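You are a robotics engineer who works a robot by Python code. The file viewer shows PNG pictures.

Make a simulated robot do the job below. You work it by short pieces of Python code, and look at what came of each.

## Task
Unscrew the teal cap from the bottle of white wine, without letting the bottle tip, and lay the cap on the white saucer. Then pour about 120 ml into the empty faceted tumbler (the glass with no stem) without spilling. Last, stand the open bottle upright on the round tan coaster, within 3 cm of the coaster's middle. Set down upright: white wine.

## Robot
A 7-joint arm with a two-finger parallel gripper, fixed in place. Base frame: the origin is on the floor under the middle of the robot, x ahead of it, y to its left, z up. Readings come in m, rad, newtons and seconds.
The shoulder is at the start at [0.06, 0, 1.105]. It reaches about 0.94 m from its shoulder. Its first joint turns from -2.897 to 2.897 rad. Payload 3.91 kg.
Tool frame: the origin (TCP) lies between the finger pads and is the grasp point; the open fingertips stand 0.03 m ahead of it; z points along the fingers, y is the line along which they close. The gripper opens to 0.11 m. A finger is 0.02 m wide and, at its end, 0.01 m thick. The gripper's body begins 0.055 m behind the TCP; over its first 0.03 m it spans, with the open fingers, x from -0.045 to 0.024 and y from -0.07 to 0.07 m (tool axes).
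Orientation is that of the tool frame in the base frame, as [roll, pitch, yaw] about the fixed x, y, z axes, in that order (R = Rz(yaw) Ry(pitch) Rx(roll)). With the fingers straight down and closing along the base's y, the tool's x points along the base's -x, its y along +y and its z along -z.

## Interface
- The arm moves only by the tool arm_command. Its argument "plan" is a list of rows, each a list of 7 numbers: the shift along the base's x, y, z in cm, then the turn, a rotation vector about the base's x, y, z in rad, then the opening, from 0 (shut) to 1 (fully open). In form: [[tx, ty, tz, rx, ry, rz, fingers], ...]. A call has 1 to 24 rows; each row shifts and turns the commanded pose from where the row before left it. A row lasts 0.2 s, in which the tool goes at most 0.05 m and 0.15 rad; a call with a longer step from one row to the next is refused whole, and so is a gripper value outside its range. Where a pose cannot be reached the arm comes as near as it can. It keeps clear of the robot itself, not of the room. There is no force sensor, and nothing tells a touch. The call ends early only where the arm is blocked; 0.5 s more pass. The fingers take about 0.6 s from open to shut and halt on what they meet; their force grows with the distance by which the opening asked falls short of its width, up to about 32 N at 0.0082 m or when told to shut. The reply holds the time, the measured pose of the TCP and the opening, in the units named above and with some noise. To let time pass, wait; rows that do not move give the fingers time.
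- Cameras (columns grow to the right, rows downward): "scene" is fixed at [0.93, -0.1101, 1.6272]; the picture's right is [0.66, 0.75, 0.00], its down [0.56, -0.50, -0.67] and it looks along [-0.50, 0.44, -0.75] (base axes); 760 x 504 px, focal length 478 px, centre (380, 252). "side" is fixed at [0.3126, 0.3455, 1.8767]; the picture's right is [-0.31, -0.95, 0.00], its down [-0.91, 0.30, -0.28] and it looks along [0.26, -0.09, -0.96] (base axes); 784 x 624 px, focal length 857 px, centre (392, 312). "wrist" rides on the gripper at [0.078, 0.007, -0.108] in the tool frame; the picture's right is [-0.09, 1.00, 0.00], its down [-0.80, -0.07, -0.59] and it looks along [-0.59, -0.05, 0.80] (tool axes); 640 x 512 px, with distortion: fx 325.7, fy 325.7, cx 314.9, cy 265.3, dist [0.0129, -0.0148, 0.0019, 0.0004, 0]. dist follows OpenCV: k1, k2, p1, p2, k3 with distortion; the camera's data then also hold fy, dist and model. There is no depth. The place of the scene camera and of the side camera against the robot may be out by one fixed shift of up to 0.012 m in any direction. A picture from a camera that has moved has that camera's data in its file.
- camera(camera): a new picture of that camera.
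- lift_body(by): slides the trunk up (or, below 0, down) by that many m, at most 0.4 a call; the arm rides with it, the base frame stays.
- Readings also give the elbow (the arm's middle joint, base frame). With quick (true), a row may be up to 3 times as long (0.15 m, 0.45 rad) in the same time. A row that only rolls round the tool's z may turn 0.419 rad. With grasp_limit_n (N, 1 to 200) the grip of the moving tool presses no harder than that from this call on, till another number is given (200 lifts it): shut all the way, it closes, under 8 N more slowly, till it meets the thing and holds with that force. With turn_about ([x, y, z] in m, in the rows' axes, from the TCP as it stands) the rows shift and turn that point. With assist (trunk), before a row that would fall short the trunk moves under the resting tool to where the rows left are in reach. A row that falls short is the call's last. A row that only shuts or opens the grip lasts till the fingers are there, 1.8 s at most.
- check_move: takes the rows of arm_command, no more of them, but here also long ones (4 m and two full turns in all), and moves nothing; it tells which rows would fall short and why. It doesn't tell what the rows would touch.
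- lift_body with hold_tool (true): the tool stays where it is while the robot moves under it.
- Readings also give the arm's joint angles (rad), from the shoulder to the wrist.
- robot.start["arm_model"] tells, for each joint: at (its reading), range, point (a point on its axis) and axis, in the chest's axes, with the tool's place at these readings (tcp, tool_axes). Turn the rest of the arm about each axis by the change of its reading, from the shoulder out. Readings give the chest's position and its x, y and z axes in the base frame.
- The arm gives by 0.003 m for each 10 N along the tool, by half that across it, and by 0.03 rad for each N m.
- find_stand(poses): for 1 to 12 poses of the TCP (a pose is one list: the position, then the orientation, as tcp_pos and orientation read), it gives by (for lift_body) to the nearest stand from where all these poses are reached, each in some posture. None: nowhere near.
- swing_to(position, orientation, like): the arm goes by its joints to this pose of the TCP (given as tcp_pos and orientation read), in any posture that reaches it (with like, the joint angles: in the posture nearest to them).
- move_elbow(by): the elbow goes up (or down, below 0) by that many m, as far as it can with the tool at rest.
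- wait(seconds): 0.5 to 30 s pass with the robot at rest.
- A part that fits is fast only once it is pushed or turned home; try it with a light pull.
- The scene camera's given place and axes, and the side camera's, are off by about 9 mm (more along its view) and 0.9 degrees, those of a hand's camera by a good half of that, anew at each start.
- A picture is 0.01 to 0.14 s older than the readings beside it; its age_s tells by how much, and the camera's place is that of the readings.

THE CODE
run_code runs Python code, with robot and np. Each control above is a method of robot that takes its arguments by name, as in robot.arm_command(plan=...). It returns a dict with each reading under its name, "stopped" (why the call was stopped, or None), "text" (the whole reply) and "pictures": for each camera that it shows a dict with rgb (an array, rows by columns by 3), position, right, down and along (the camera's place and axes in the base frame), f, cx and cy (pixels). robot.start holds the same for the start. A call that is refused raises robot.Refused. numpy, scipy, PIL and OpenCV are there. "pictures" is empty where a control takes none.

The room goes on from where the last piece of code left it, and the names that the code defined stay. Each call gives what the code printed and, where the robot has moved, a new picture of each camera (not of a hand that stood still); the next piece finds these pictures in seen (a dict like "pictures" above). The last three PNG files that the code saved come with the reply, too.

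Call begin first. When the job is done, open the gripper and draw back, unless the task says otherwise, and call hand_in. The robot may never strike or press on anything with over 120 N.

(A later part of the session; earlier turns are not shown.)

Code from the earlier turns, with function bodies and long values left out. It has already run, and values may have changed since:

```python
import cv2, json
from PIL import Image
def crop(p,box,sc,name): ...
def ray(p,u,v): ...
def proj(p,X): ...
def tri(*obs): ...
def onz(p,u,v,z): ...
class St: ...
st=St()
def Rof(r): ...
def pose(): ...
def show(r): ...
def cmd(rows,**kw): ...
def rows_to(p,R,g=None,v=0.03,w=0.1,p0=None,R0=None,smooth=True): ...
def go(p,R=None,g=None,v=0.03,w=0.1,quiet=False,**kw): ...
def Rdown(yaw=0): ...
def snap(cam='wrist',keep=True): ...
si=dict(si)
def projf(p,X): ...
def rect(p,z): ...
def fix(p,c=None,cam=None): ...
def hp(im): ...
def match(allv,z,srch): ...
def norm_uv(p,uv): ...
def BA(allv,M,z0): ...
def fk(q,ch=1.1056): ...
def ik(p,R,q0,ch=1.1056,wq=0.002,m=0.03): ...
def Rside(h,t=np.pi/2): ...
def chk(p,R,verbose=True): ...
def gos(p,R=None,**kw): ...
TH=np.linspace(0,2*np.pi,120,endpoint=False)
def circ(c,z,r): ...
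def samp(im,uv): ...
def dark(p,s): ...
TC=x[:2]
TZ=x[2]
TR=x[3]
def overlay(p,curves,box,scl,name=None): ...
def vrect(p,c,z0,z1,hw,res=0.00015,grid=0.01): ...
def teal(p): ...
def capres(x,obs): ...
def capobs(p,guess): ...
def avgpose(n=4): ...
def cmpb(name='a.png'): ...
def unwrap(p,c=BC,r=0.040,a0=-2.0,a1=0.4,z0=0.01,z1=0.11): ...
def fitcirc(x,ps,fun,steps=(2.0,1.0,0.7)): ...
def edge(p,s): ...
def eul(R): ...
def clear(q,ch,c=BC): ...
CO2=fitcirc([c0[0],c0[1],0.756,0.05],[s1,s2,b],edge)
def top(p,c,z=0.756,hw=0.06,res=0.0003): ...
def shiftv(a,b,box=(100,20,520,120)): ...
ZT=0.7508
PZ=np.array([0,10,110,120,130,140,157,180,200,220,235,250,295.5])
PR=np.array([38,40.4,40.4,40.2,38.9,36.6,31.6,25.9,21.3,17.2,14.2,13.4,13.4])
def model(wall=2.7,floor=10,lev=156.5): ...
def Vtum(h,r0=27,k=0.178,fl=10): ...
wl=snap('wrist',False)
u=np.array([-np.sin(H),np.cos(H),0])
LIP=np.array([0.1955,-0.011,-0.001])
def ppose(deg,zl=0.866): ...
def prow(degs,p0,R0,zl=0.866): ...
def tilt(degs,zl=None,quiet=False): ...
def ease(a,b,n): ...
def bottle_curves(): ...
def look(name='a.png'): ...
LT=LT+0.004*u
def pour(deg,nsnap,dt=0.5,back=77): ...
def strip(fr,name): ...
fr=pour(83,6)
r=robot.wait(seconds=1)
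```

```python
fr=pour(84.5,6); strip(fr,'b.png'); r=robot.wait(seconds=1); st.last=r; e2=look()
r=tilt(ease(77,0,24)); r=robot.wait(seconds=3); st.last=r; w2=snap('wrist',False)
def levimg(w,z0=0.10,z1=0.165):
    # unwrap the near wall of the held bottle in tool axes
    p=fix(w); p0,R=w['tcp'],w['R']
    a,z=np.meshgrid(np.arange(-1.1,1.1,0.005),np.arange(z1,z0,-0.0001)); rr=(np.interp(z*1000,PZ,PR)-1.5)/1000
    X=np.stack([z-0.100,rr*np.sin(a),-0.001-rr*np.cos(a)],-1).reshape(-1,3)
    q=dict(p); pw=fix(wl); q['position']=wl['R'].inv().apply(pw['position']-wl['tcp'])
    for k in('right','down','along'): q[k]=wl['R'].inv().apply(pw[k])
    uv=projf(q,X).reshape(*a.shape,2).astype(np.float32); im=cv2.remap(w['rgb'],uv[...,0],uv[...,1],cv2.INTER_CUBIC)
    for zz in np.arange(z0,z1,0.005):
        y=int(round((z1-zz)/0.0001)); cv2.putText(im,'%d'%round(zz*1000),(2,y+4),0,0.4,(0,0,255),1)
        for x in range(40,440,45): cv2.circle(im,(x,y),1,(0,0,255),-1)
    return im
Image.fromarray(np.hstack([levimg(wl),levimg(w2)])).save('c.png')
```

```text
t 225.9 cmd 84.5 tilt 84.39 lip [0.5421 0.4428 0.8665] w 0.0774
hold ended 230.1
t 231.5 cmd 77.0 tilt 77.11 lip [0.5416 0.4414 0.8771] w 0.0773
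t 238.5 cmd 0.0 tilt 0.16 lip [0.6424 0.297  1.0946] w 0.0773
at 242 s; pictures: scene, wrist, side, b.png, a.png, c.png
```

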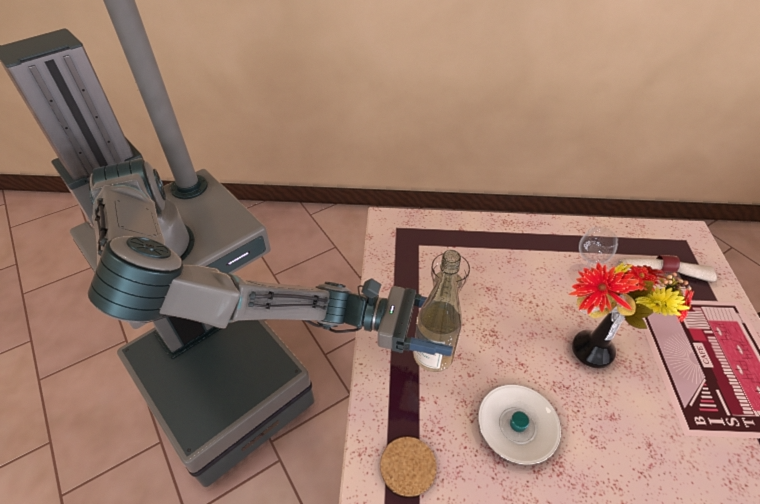

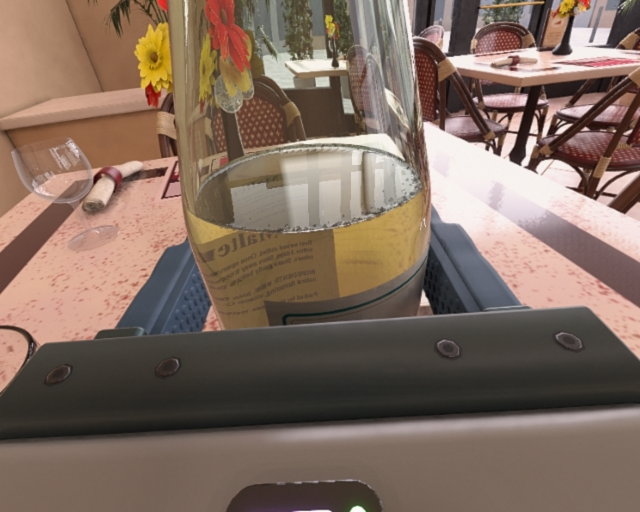

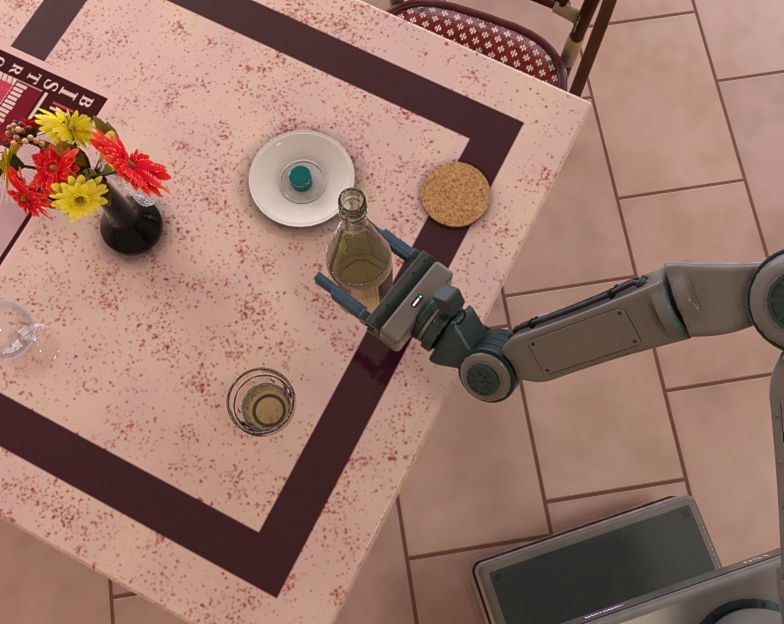

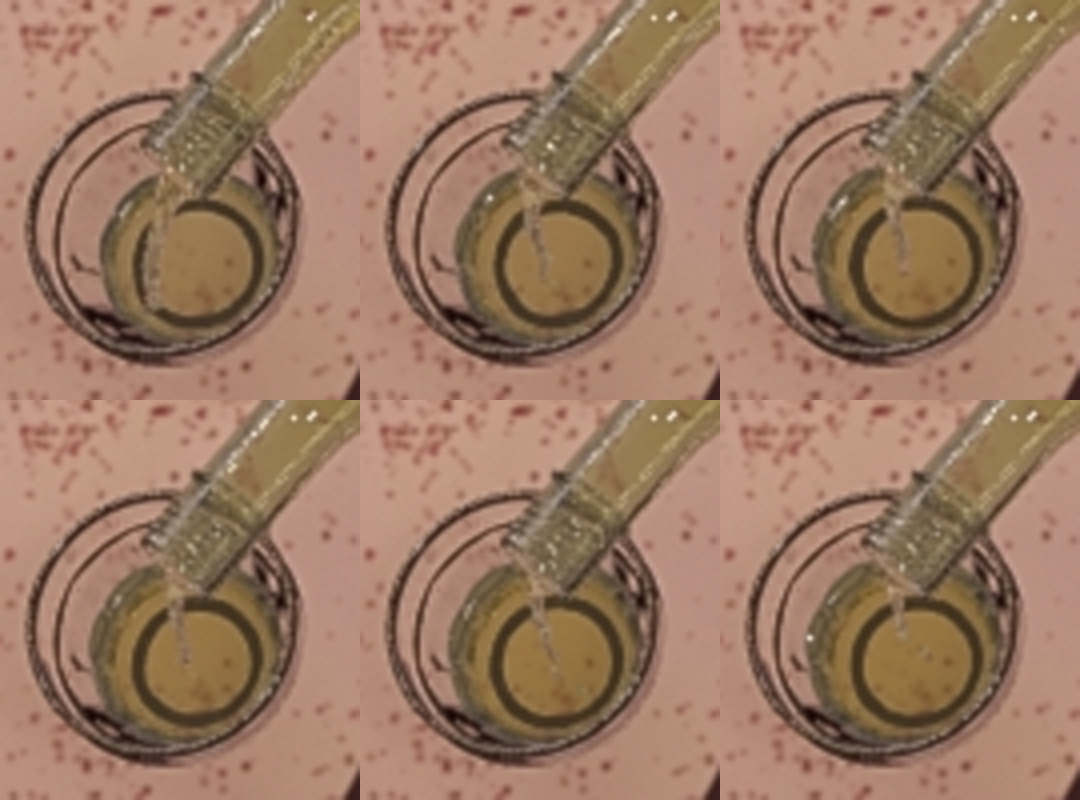

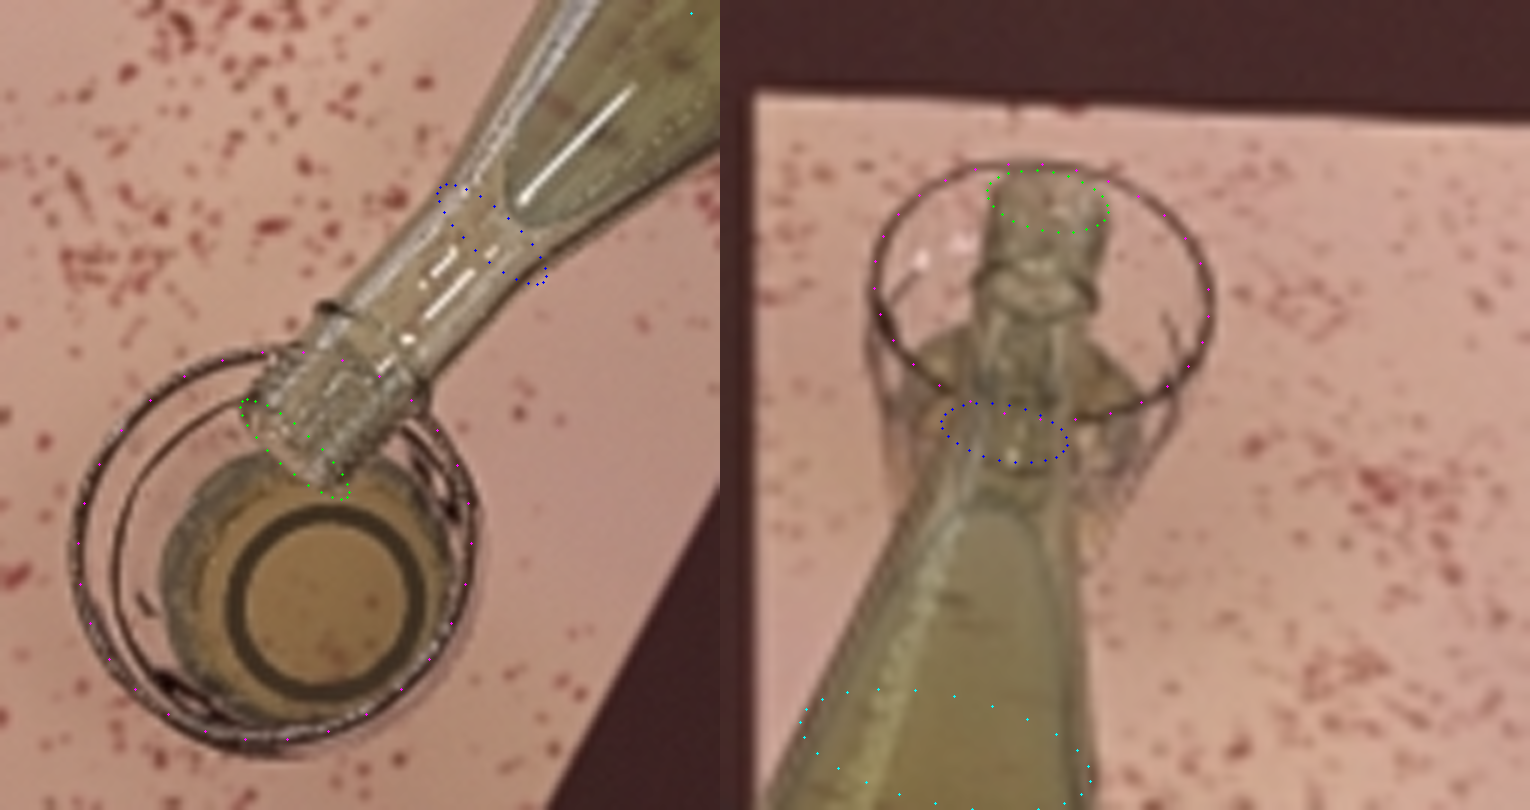

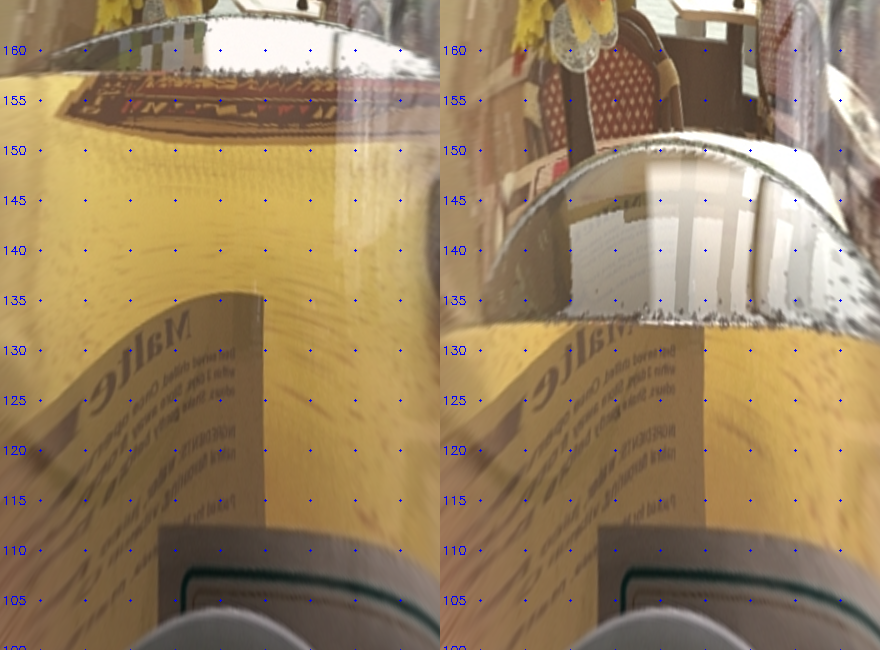

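```python
Hv=0.95; pv=np.r_[TC-0.19*np.array([np.cos(Hv),np.sin(Hv)])-0.19*np.array([-np.sin(Hv),np.cos(Hv)]),0.87]; print(pv)
r=gos(pv,Rside(Hv),v=0.012,w=0.04); r=robot.wait(seconds=2); st.last=r; tv=snap()
Image.fromarray(vrect(fix(tv),TC,ZT-0.02,ZT+0.105,0.05,res=0.00012,grid=0.005)).save('a.png'); print(fix(tv)['position'])
a=fix(snap('side',False)); b=fix(snap('scene',False))
Image.fromarray(np.hstack([overlay(a,[],(220,360,305,445),8),overlay(b,[],(422,245,482,313),10)])).save('b.png')
```

```text
[0.5806 0.187  0.87  ]
t 244.9 p [0.5804, 0.186, 0.871] o [-1.373, -1.568, -0.818] w 0.0773 q [0.696, 1.208, 0.866, 2.122, -1.114, -0.84, 2.81] stopped None
[0.5252 0.0992 0.9422]
at 247 s; pictures: scene, wrist, side, a.png, b.png
```

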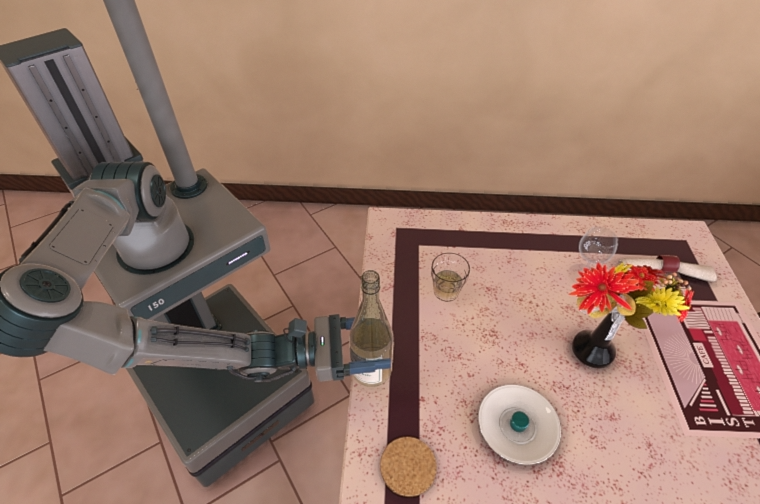

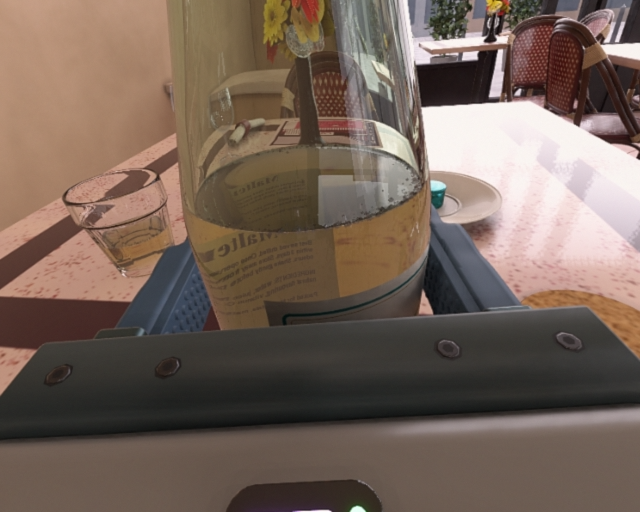

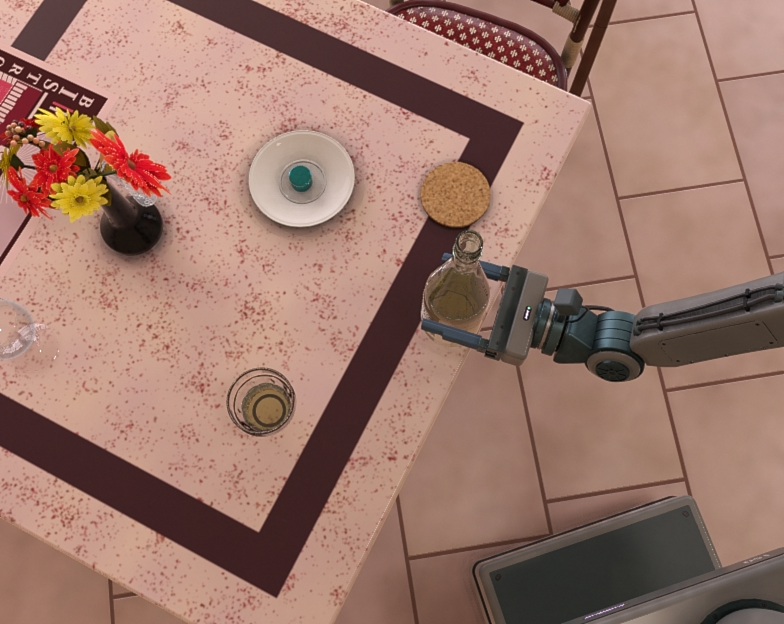

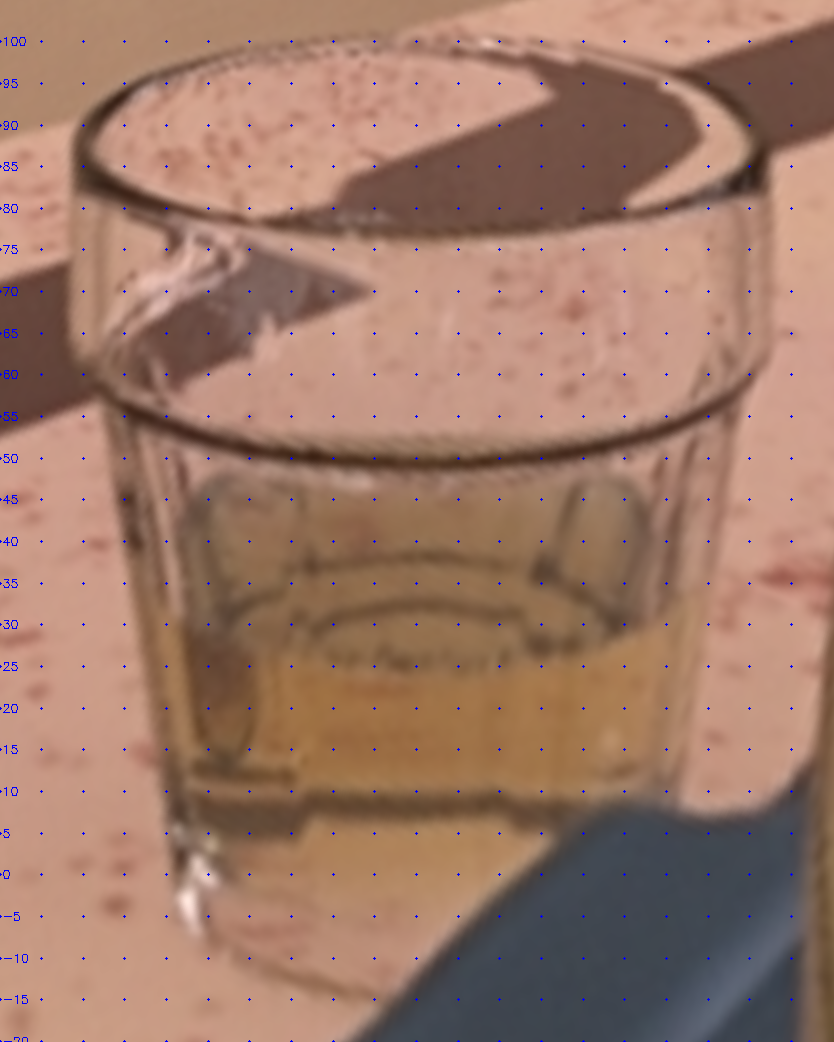

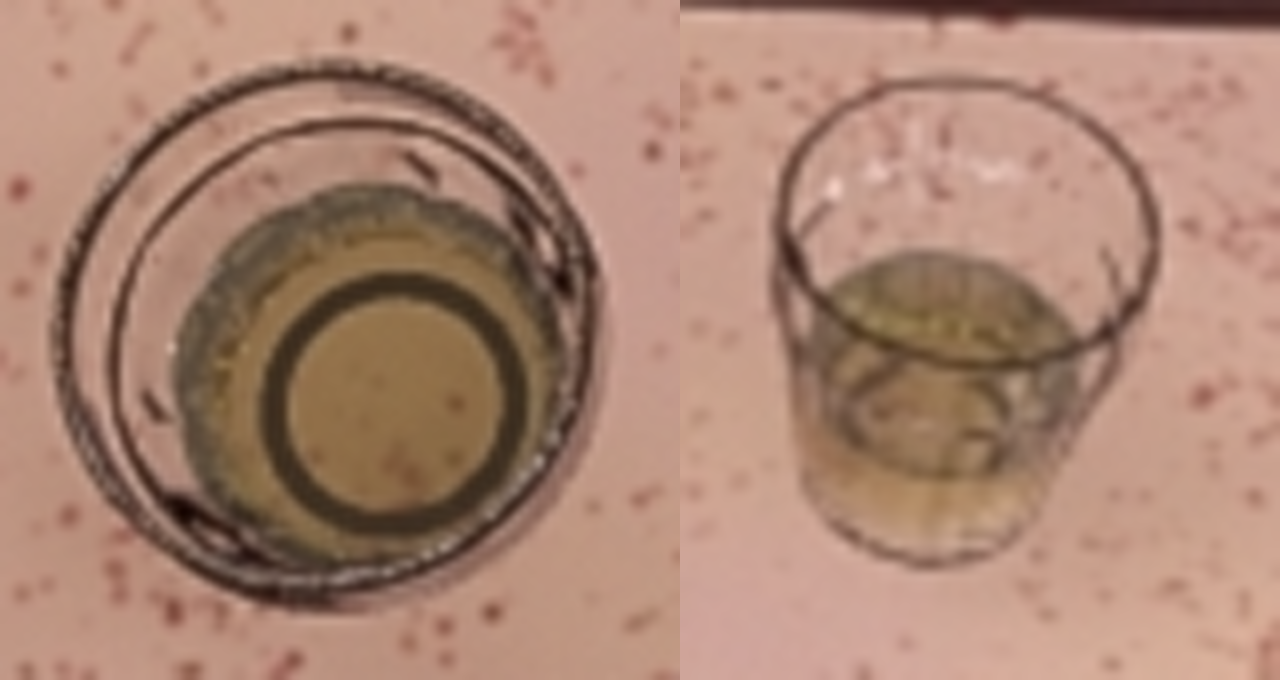

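```python
r=gos(*ppose(0),v=0.012,w=0.04); st.deg=0
r=tilt(ease(0,60,24)); r=tilt(ease(60,77,14)); r=robot.wait(seconds=1.5); st.last=r
p,R=pose(); lip=p+R.apply(LIP); print('lip off',lip[:2]-LT[:2]); assert np.linalg.norm(lip[:2]-LT[:2])<0.005
e3=look()
```

```text
t 250.0 p [0.6492, 0.2882, 0.8989] o [-0.245, -1.565, -2.3] w 0.0773 q [0.332, 1.199, 0.929, 1.972, -0.363, -1.061, 2.426] stopped None
t 255.2 cmd 60.0 tilt 60.03 lip [0.5497 0.4311 0.9506] w 0.0773
t 258.4 cmd 77.0 tilt 77.22 lip [0.5422 0.4405 0.8774] w 0.0773
lip off [-0.0012 -0.0016]
at 260 s; pictures: scene, wrist, side, a.png
```

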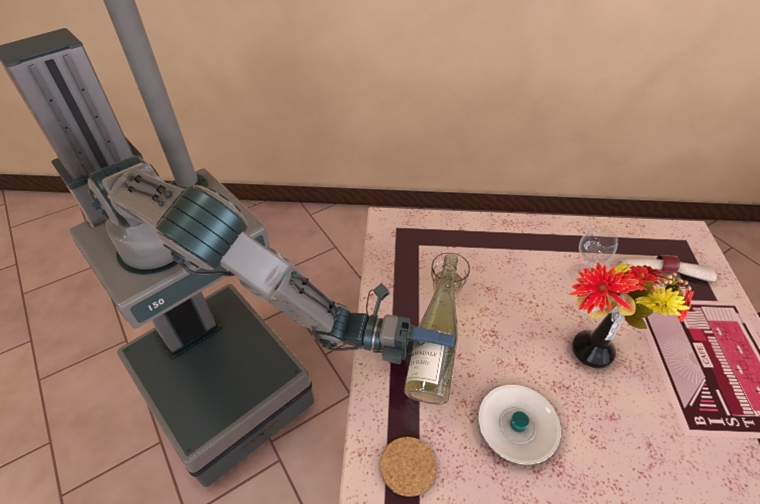

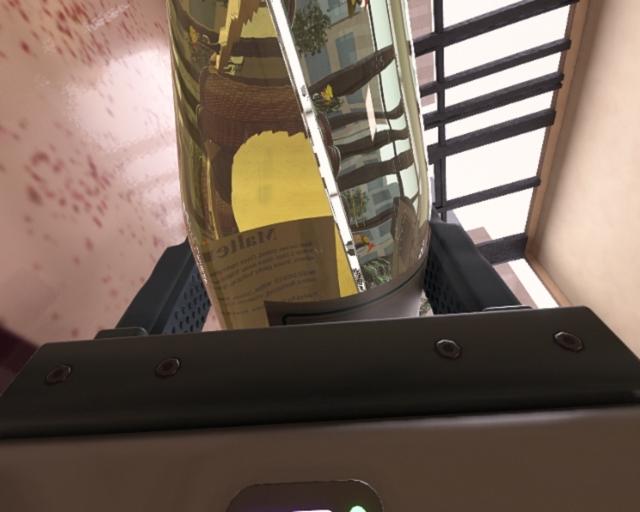

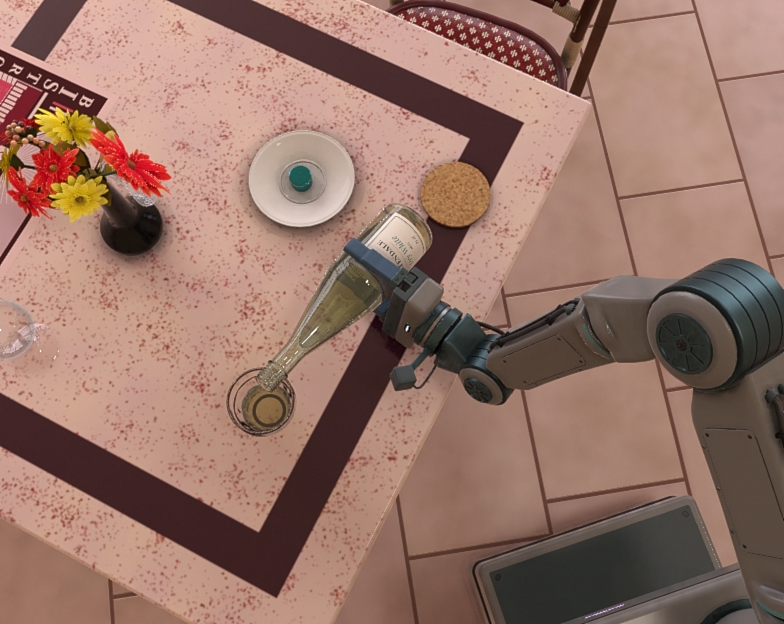

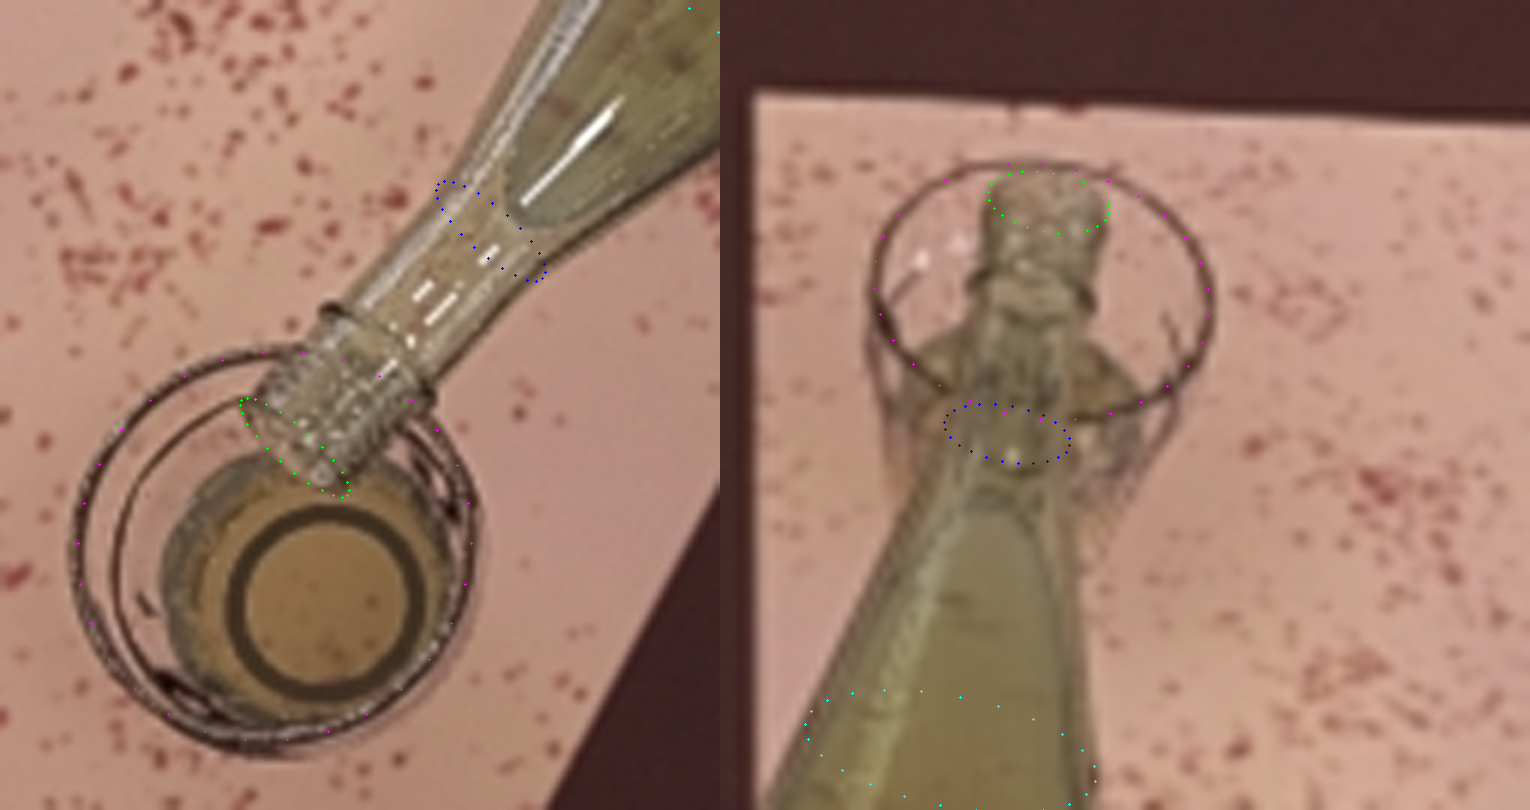

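```python
fr=pour(85.0,6); strip(fr,'b.png'); r=robot.wait(seconds=1.5); st.last=r
r=tilt(ease(77,0,24)); r=robot.wait(seconds=3); st.last=r; w3=snap('wrist',False)
Image.fromarray(np.hstack([levimg(w2),levimg(w3)])).save('c.png')
r=gos(pv,Rside(Hv),v=0.012,w=0.04); r=robot.wait(seconds=2); st.last=r; tv=snap()
Image.fromarray(vrect(fix(tv),TC,ZT-0.02,ZT+0.105,0.05,res=0.00012,grid=0.005)).save('a.png'); print(fix(tv)['position'])
```

```text
t 261.7 cmd 85.0 tilt 85.24 lip [0.5426 0.4407 0.8638] w 0.0773
hold ended 265.8
t 267.0 cmd 77.0 tilt 77.39 lip [0.5429 0.4423 0.8762] w 0.0773
t 274.3 cmd 0.0 tilt 0.16 lip [0.6433 0.2986 1.0959] w 0.0773
t 280.6 p [0.5801, 0.184, 0.8698] o [-0.843, -1.565, -1.347] w 0.0773 q [0.702, 1.222, 0.869, 2.119, -1.122, -0.834, 2.805] stopped None
[0.5243 0.0974 0.9403]
at 283 s; pictures: scene, wrist, side, b.png, c.png, a.png
```

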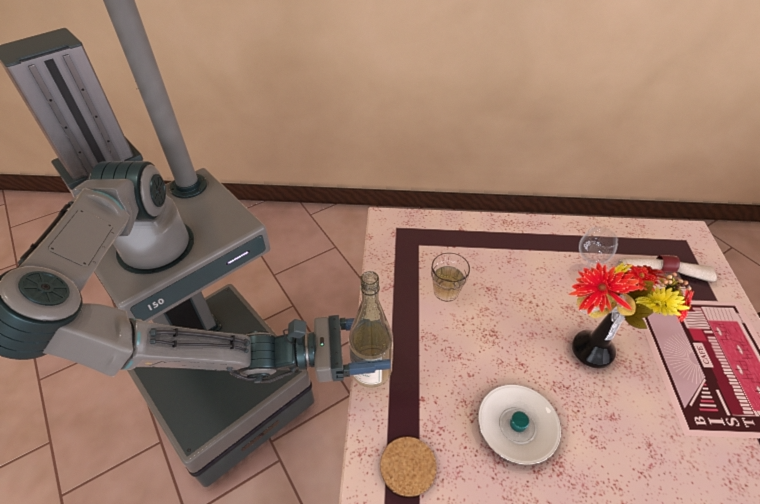

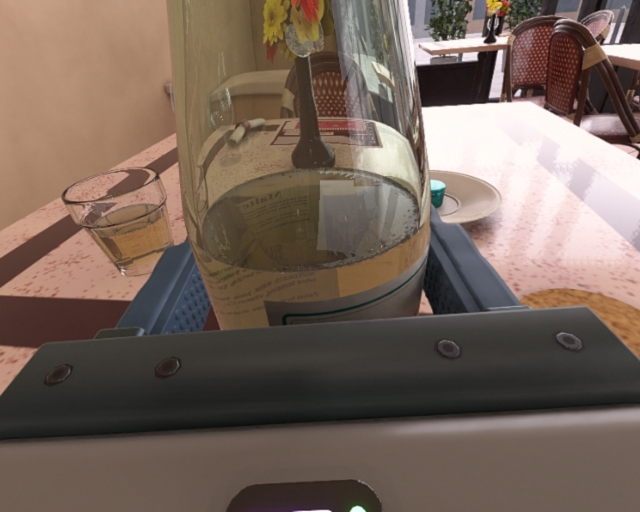

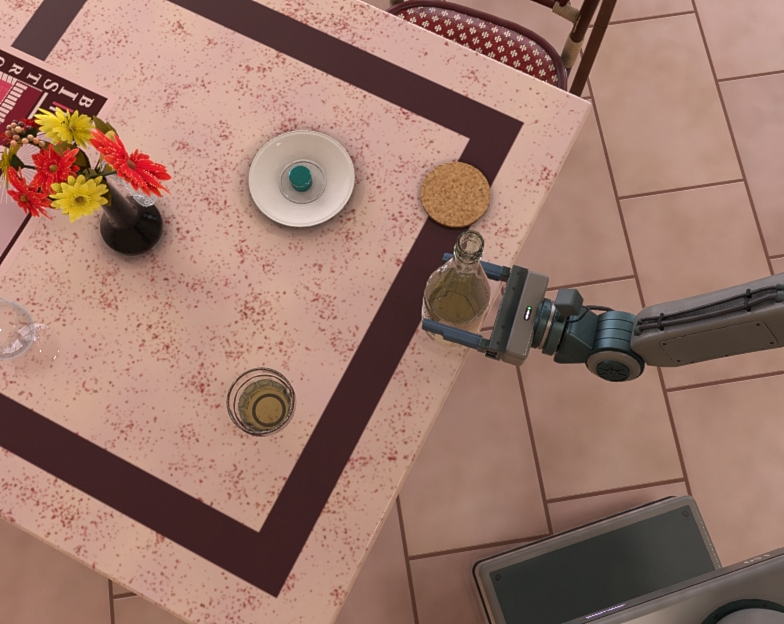

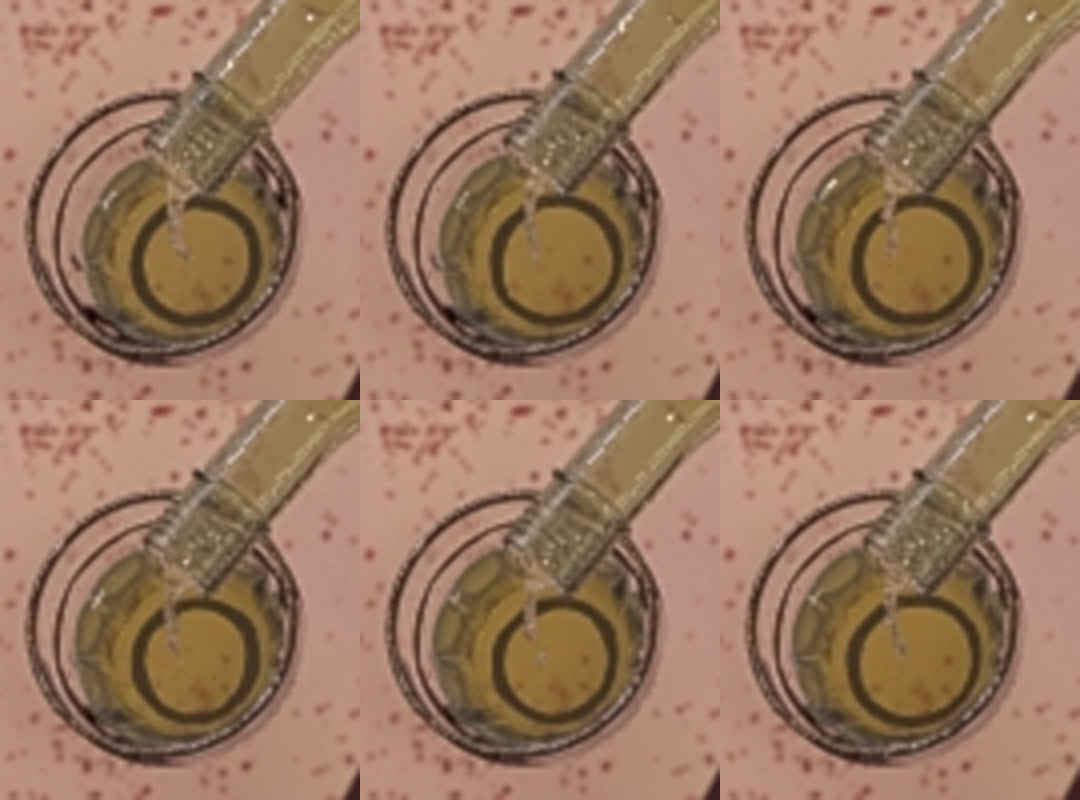

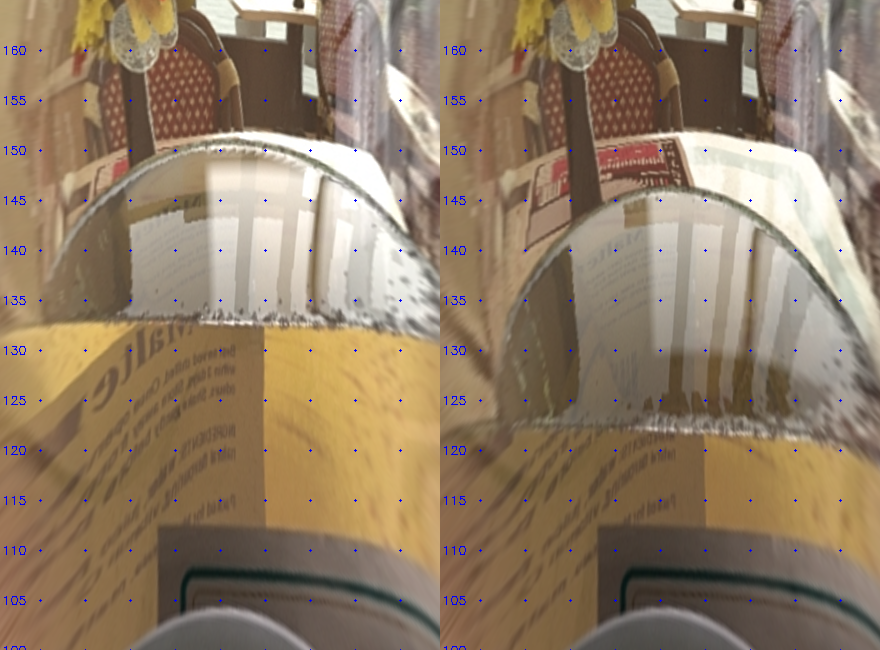

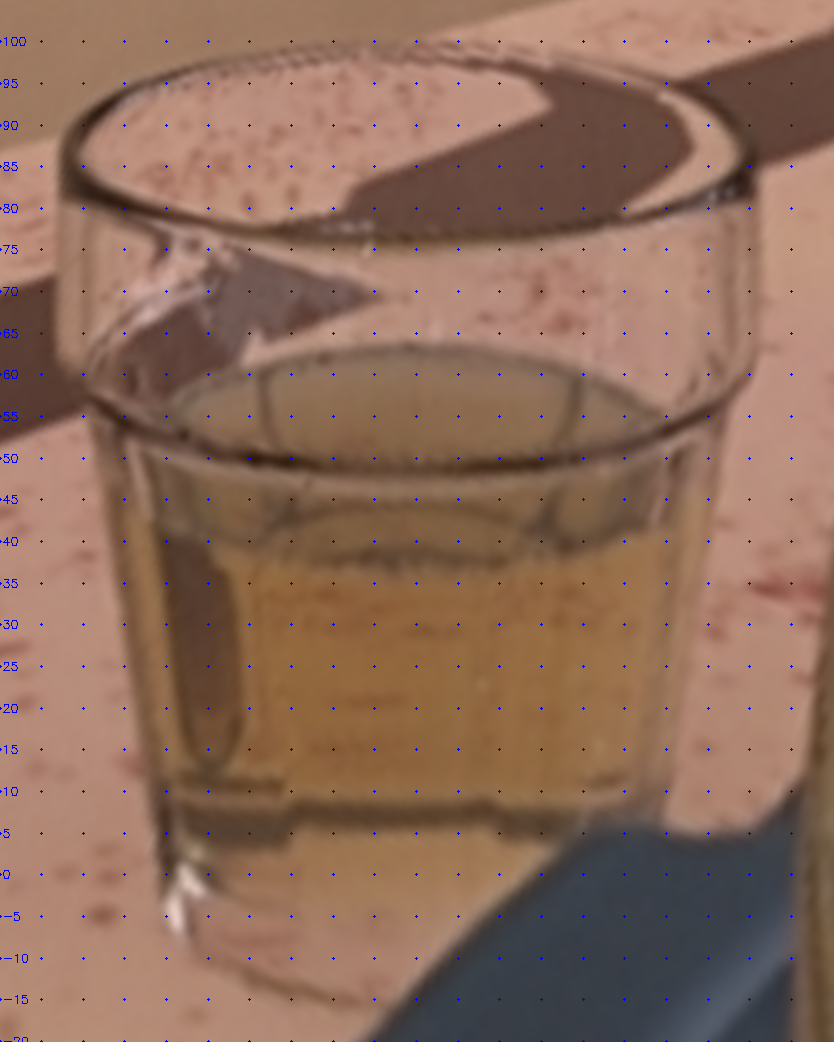

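```python
s1=fix(snap('side',False)); s2=fix(snap('scene',False))
CO3=fitcirc(CO2,[s1,s2],edge); print(CO3,CO2, 'tumbler ml',Vtum(51.7))
assert np.linalg.norm(CO3[:2]-CO2[:2])<0.004
HP=0.35; ztp=np.array([np.cos(HP),np.sin(HP),0])
r=gos(np.r_[pv[:2],0.885],Rside(Hv),v=0.008)
r=gos(np.r_[CO2[:2],0.885]+0.001*ztp,Rside(HP),v=0.012,w=0.04); r=robot.wait(seconds=1); st.last=r
print((pose()[1]*Rside(HP).inv()).as_rotvec())
a=fix(snap('side',False)); b=fix(snap('scene',False)); cs=bottle_curves()+[circ(CO2,CO2[2],CO2[3])[::4]]
Image.fromarray(np.hstack([overlay(a,cs,(400,60,520,240),5),overlay(b,cs,(350,324,470,504),5)])).save('a.png')
```

```text
[0.7552 0.1159 0.7559 0.0504] [0.7553 0.1161 0.7544 0.0501] tumbler ml 124.09112584475987
t 283.8 p [0.5803, 0.188, 0.8853] o [1.416, -1.565, 2.677] w 0.0773 q [0.7, 1.178, 0.885, 2.136, -1.093, -0.833, 2.81] stopped None
t 288.0 p [0.757, 0.1143, 0.8847] o [-2.339, -1.567, -0.449] w 0.0773 q [0.531, 1.218, 0.855, 1.777, -0.438, -0.937, 2.56] stopped None
[0.0008 0.0016 0.0056]
at 289 s; pictures: scene, wrist, side, a.png
```

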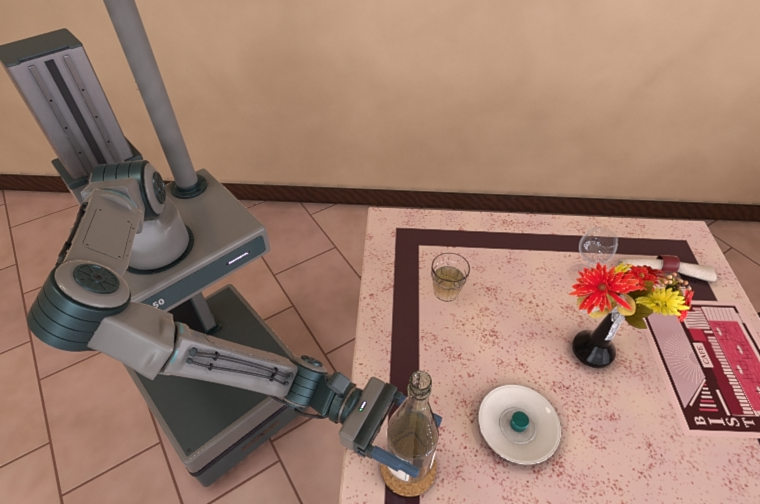

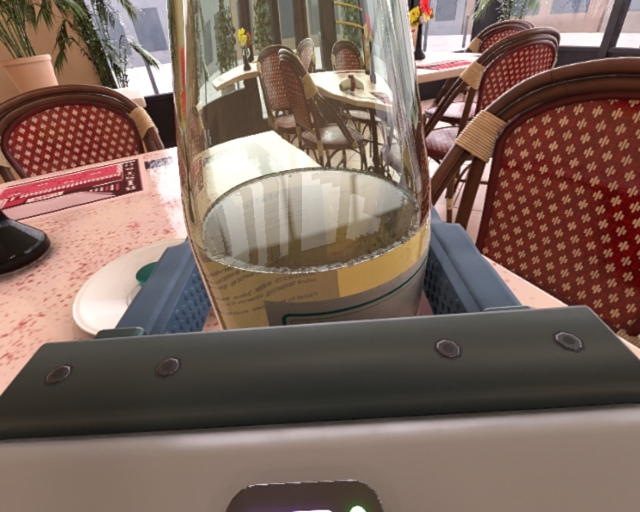

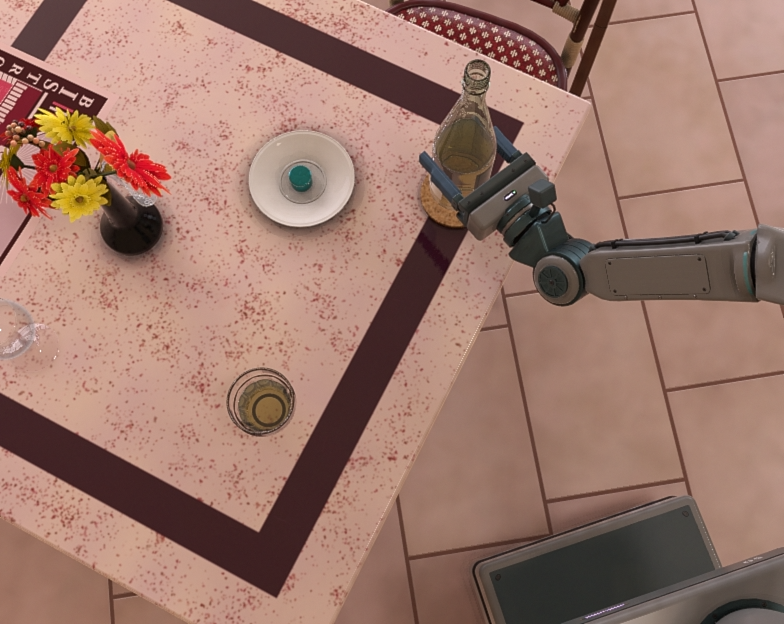

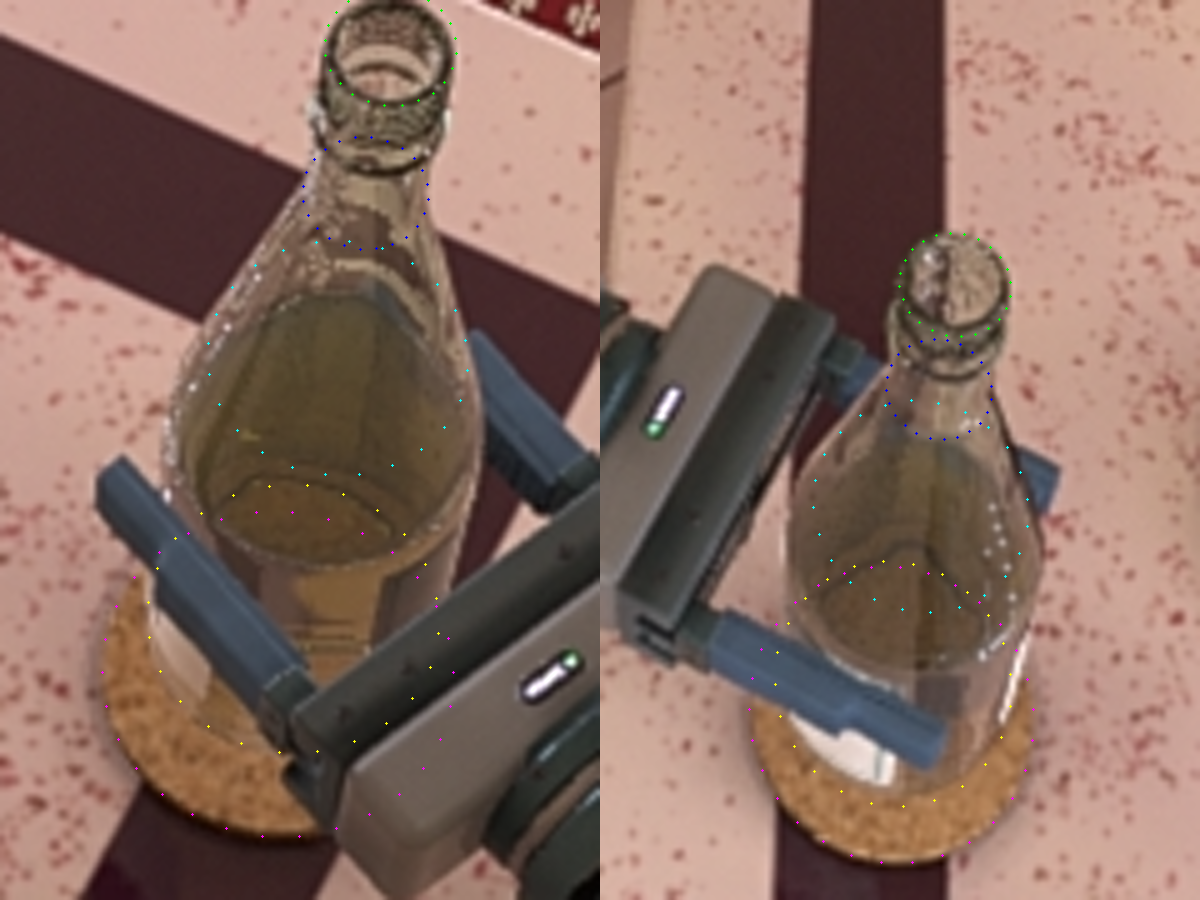

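```python
r=gos(np.r_[CO2[:2],0.862]+0.001*ztp,Rside(HP),v=0.006)
for k in range(5):
    r=cmd([[0,0,-0.1,0,0,0,0]]*2); print(r['tcp_pos'],r['chest position'],(pose()[1]*Rside(HP).inv()).as_rotvec())
```

```text
t 290.7 p [0.7557, 0.1176, 0.8617] o [-2.173, -1.566, -0.623] w 0.0773 q [0.506, 1.258, 0.827, 1.758, -0.45, -0.972, 2.56] stopped None
[0.7567, 0.1189, 0.8592] [0.002, 0.0002, 1.0045] [ 0.0021  0.0032 -0.0064]
[0.7563, 0.1178, 0.857] [0.002, 0.0001, 1.0045] [ 0.0021  0.0031 -0.0054]
[0.7543, 0.1178, 0.857] [0.0018, -0.0, 1.0045] [ 0.0024  0.0015 -0.0014]
[0.7546, 0.118, 0.8567] [0.0012, 0.001, 1.0056] [ 0.0007  0.0037 -0.0044]
[0.7546, 0.1181, 0.8565] [-0.0009, 0.0009, 1.0038] [-0.0007  0.0004 -0.0046]
at 294 s; pictures: scene, wrist, side
```

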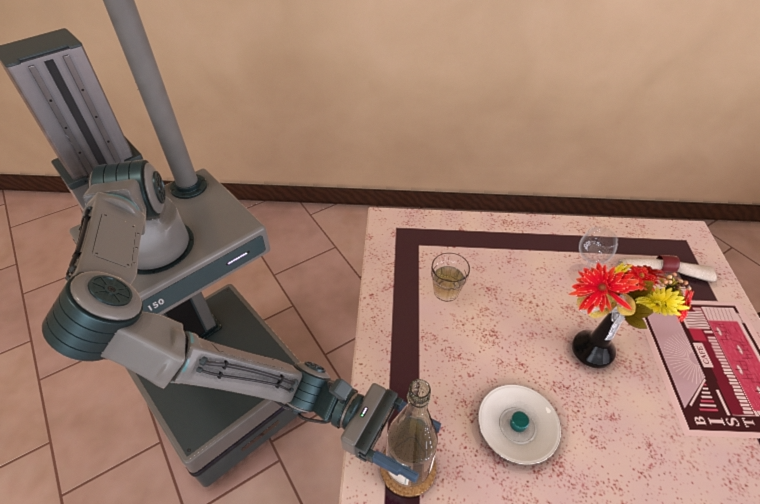

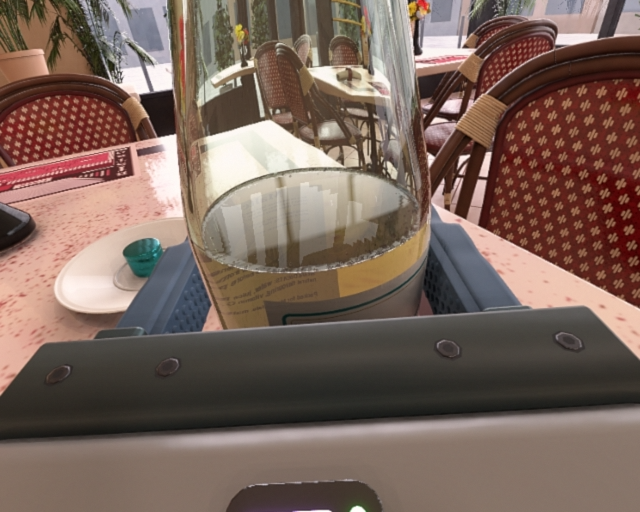

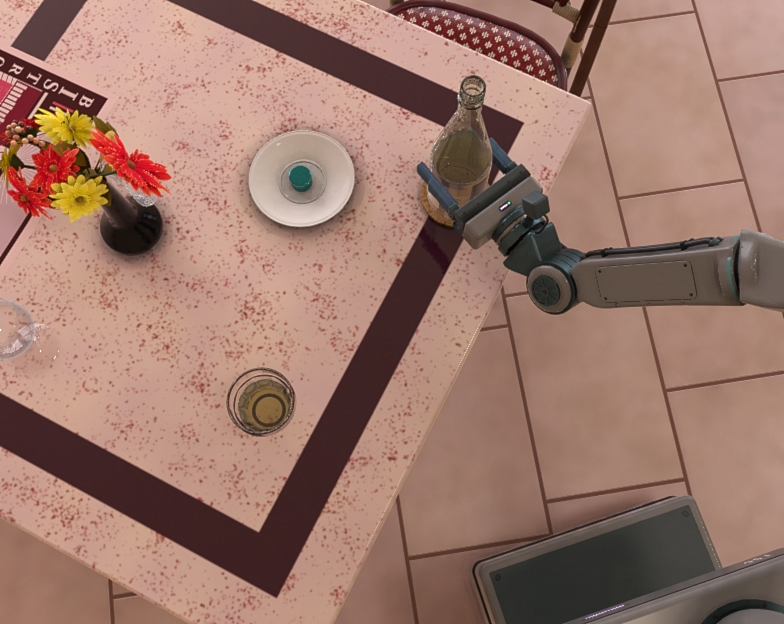

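```python
r=cmd([[0,0,0.15,0,0,0,0]]*2); show(r)
r=cmd([[0]*6+[g] for g in (0.62,0.67,0.71,0.75,0.8,0.9,1,1)]); st.g=1; show(r)
p,R=pose()
r=gos(p-0.08*ztp,R,v=0.012); r=gos(p-0.16*ztp+[0,0,0.01],R,v=0.02); r=robot.wait(seconds=2); st.last=r; fv=fix(snap())
overlay(fv,[circ(CO2,0.756,0.05),circ(CO2,0.762,0.0404),circ(CO2,0.857,0.0404)],(150,0,480,330),3,'a.png')
s1=fix(snap('side',False)); s2=fix(snap('scene',False))
cs=[circ(CO2,0.756,0.05),circ(CO2,0.756+0.2955,0.014)]
Image.fromarray(np.hstack([overlay(s1,cs,(400,60,520,240),5),overlay(s2,cs,(350,324,470,504),5)])).save('b.png')
Image.fromarray(np.clip(np.abs(s1['rgb'].astype(int)-si['rgb'])*4,0,255).astype(np.uint8)).save('c.png')
```

```text
t 294.1 p [0.7547, 0.1181, 0.8566] o [2.721, -1.569, 0.766] w 0.0773 q [0.503, 1.272, 0.822, 1.749, -0.459, -0.976, 2.557] stopped None
t 297.4 p [0.7563, 0.1179, 0.8558] o [1.287, -1.57, 2.198] w 0.1099 q [0.503, 1.276, 0.822, 1.747, -0.461, -0.979, 2.555] stopped None
t 299.7 p [0.6811, 0.0895, 0.8547] o [1.084, -1.57, 2.403] w 0.1099 q [0.625, 1.222, 0.805, 2.016, -0.497, -1.129, 2.519] stopped None
t 301.6 p [0.6054, 0.0658, 0.866] o [1.273, -1.568, 2.212] w 0.1099 q [0.742, 1.159, 0.789, 2.264, -0.543, -1.255, 2.482] stopped None
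at 304 s; pictures: scene, wrist, side, a.png, b.png, c.png
```

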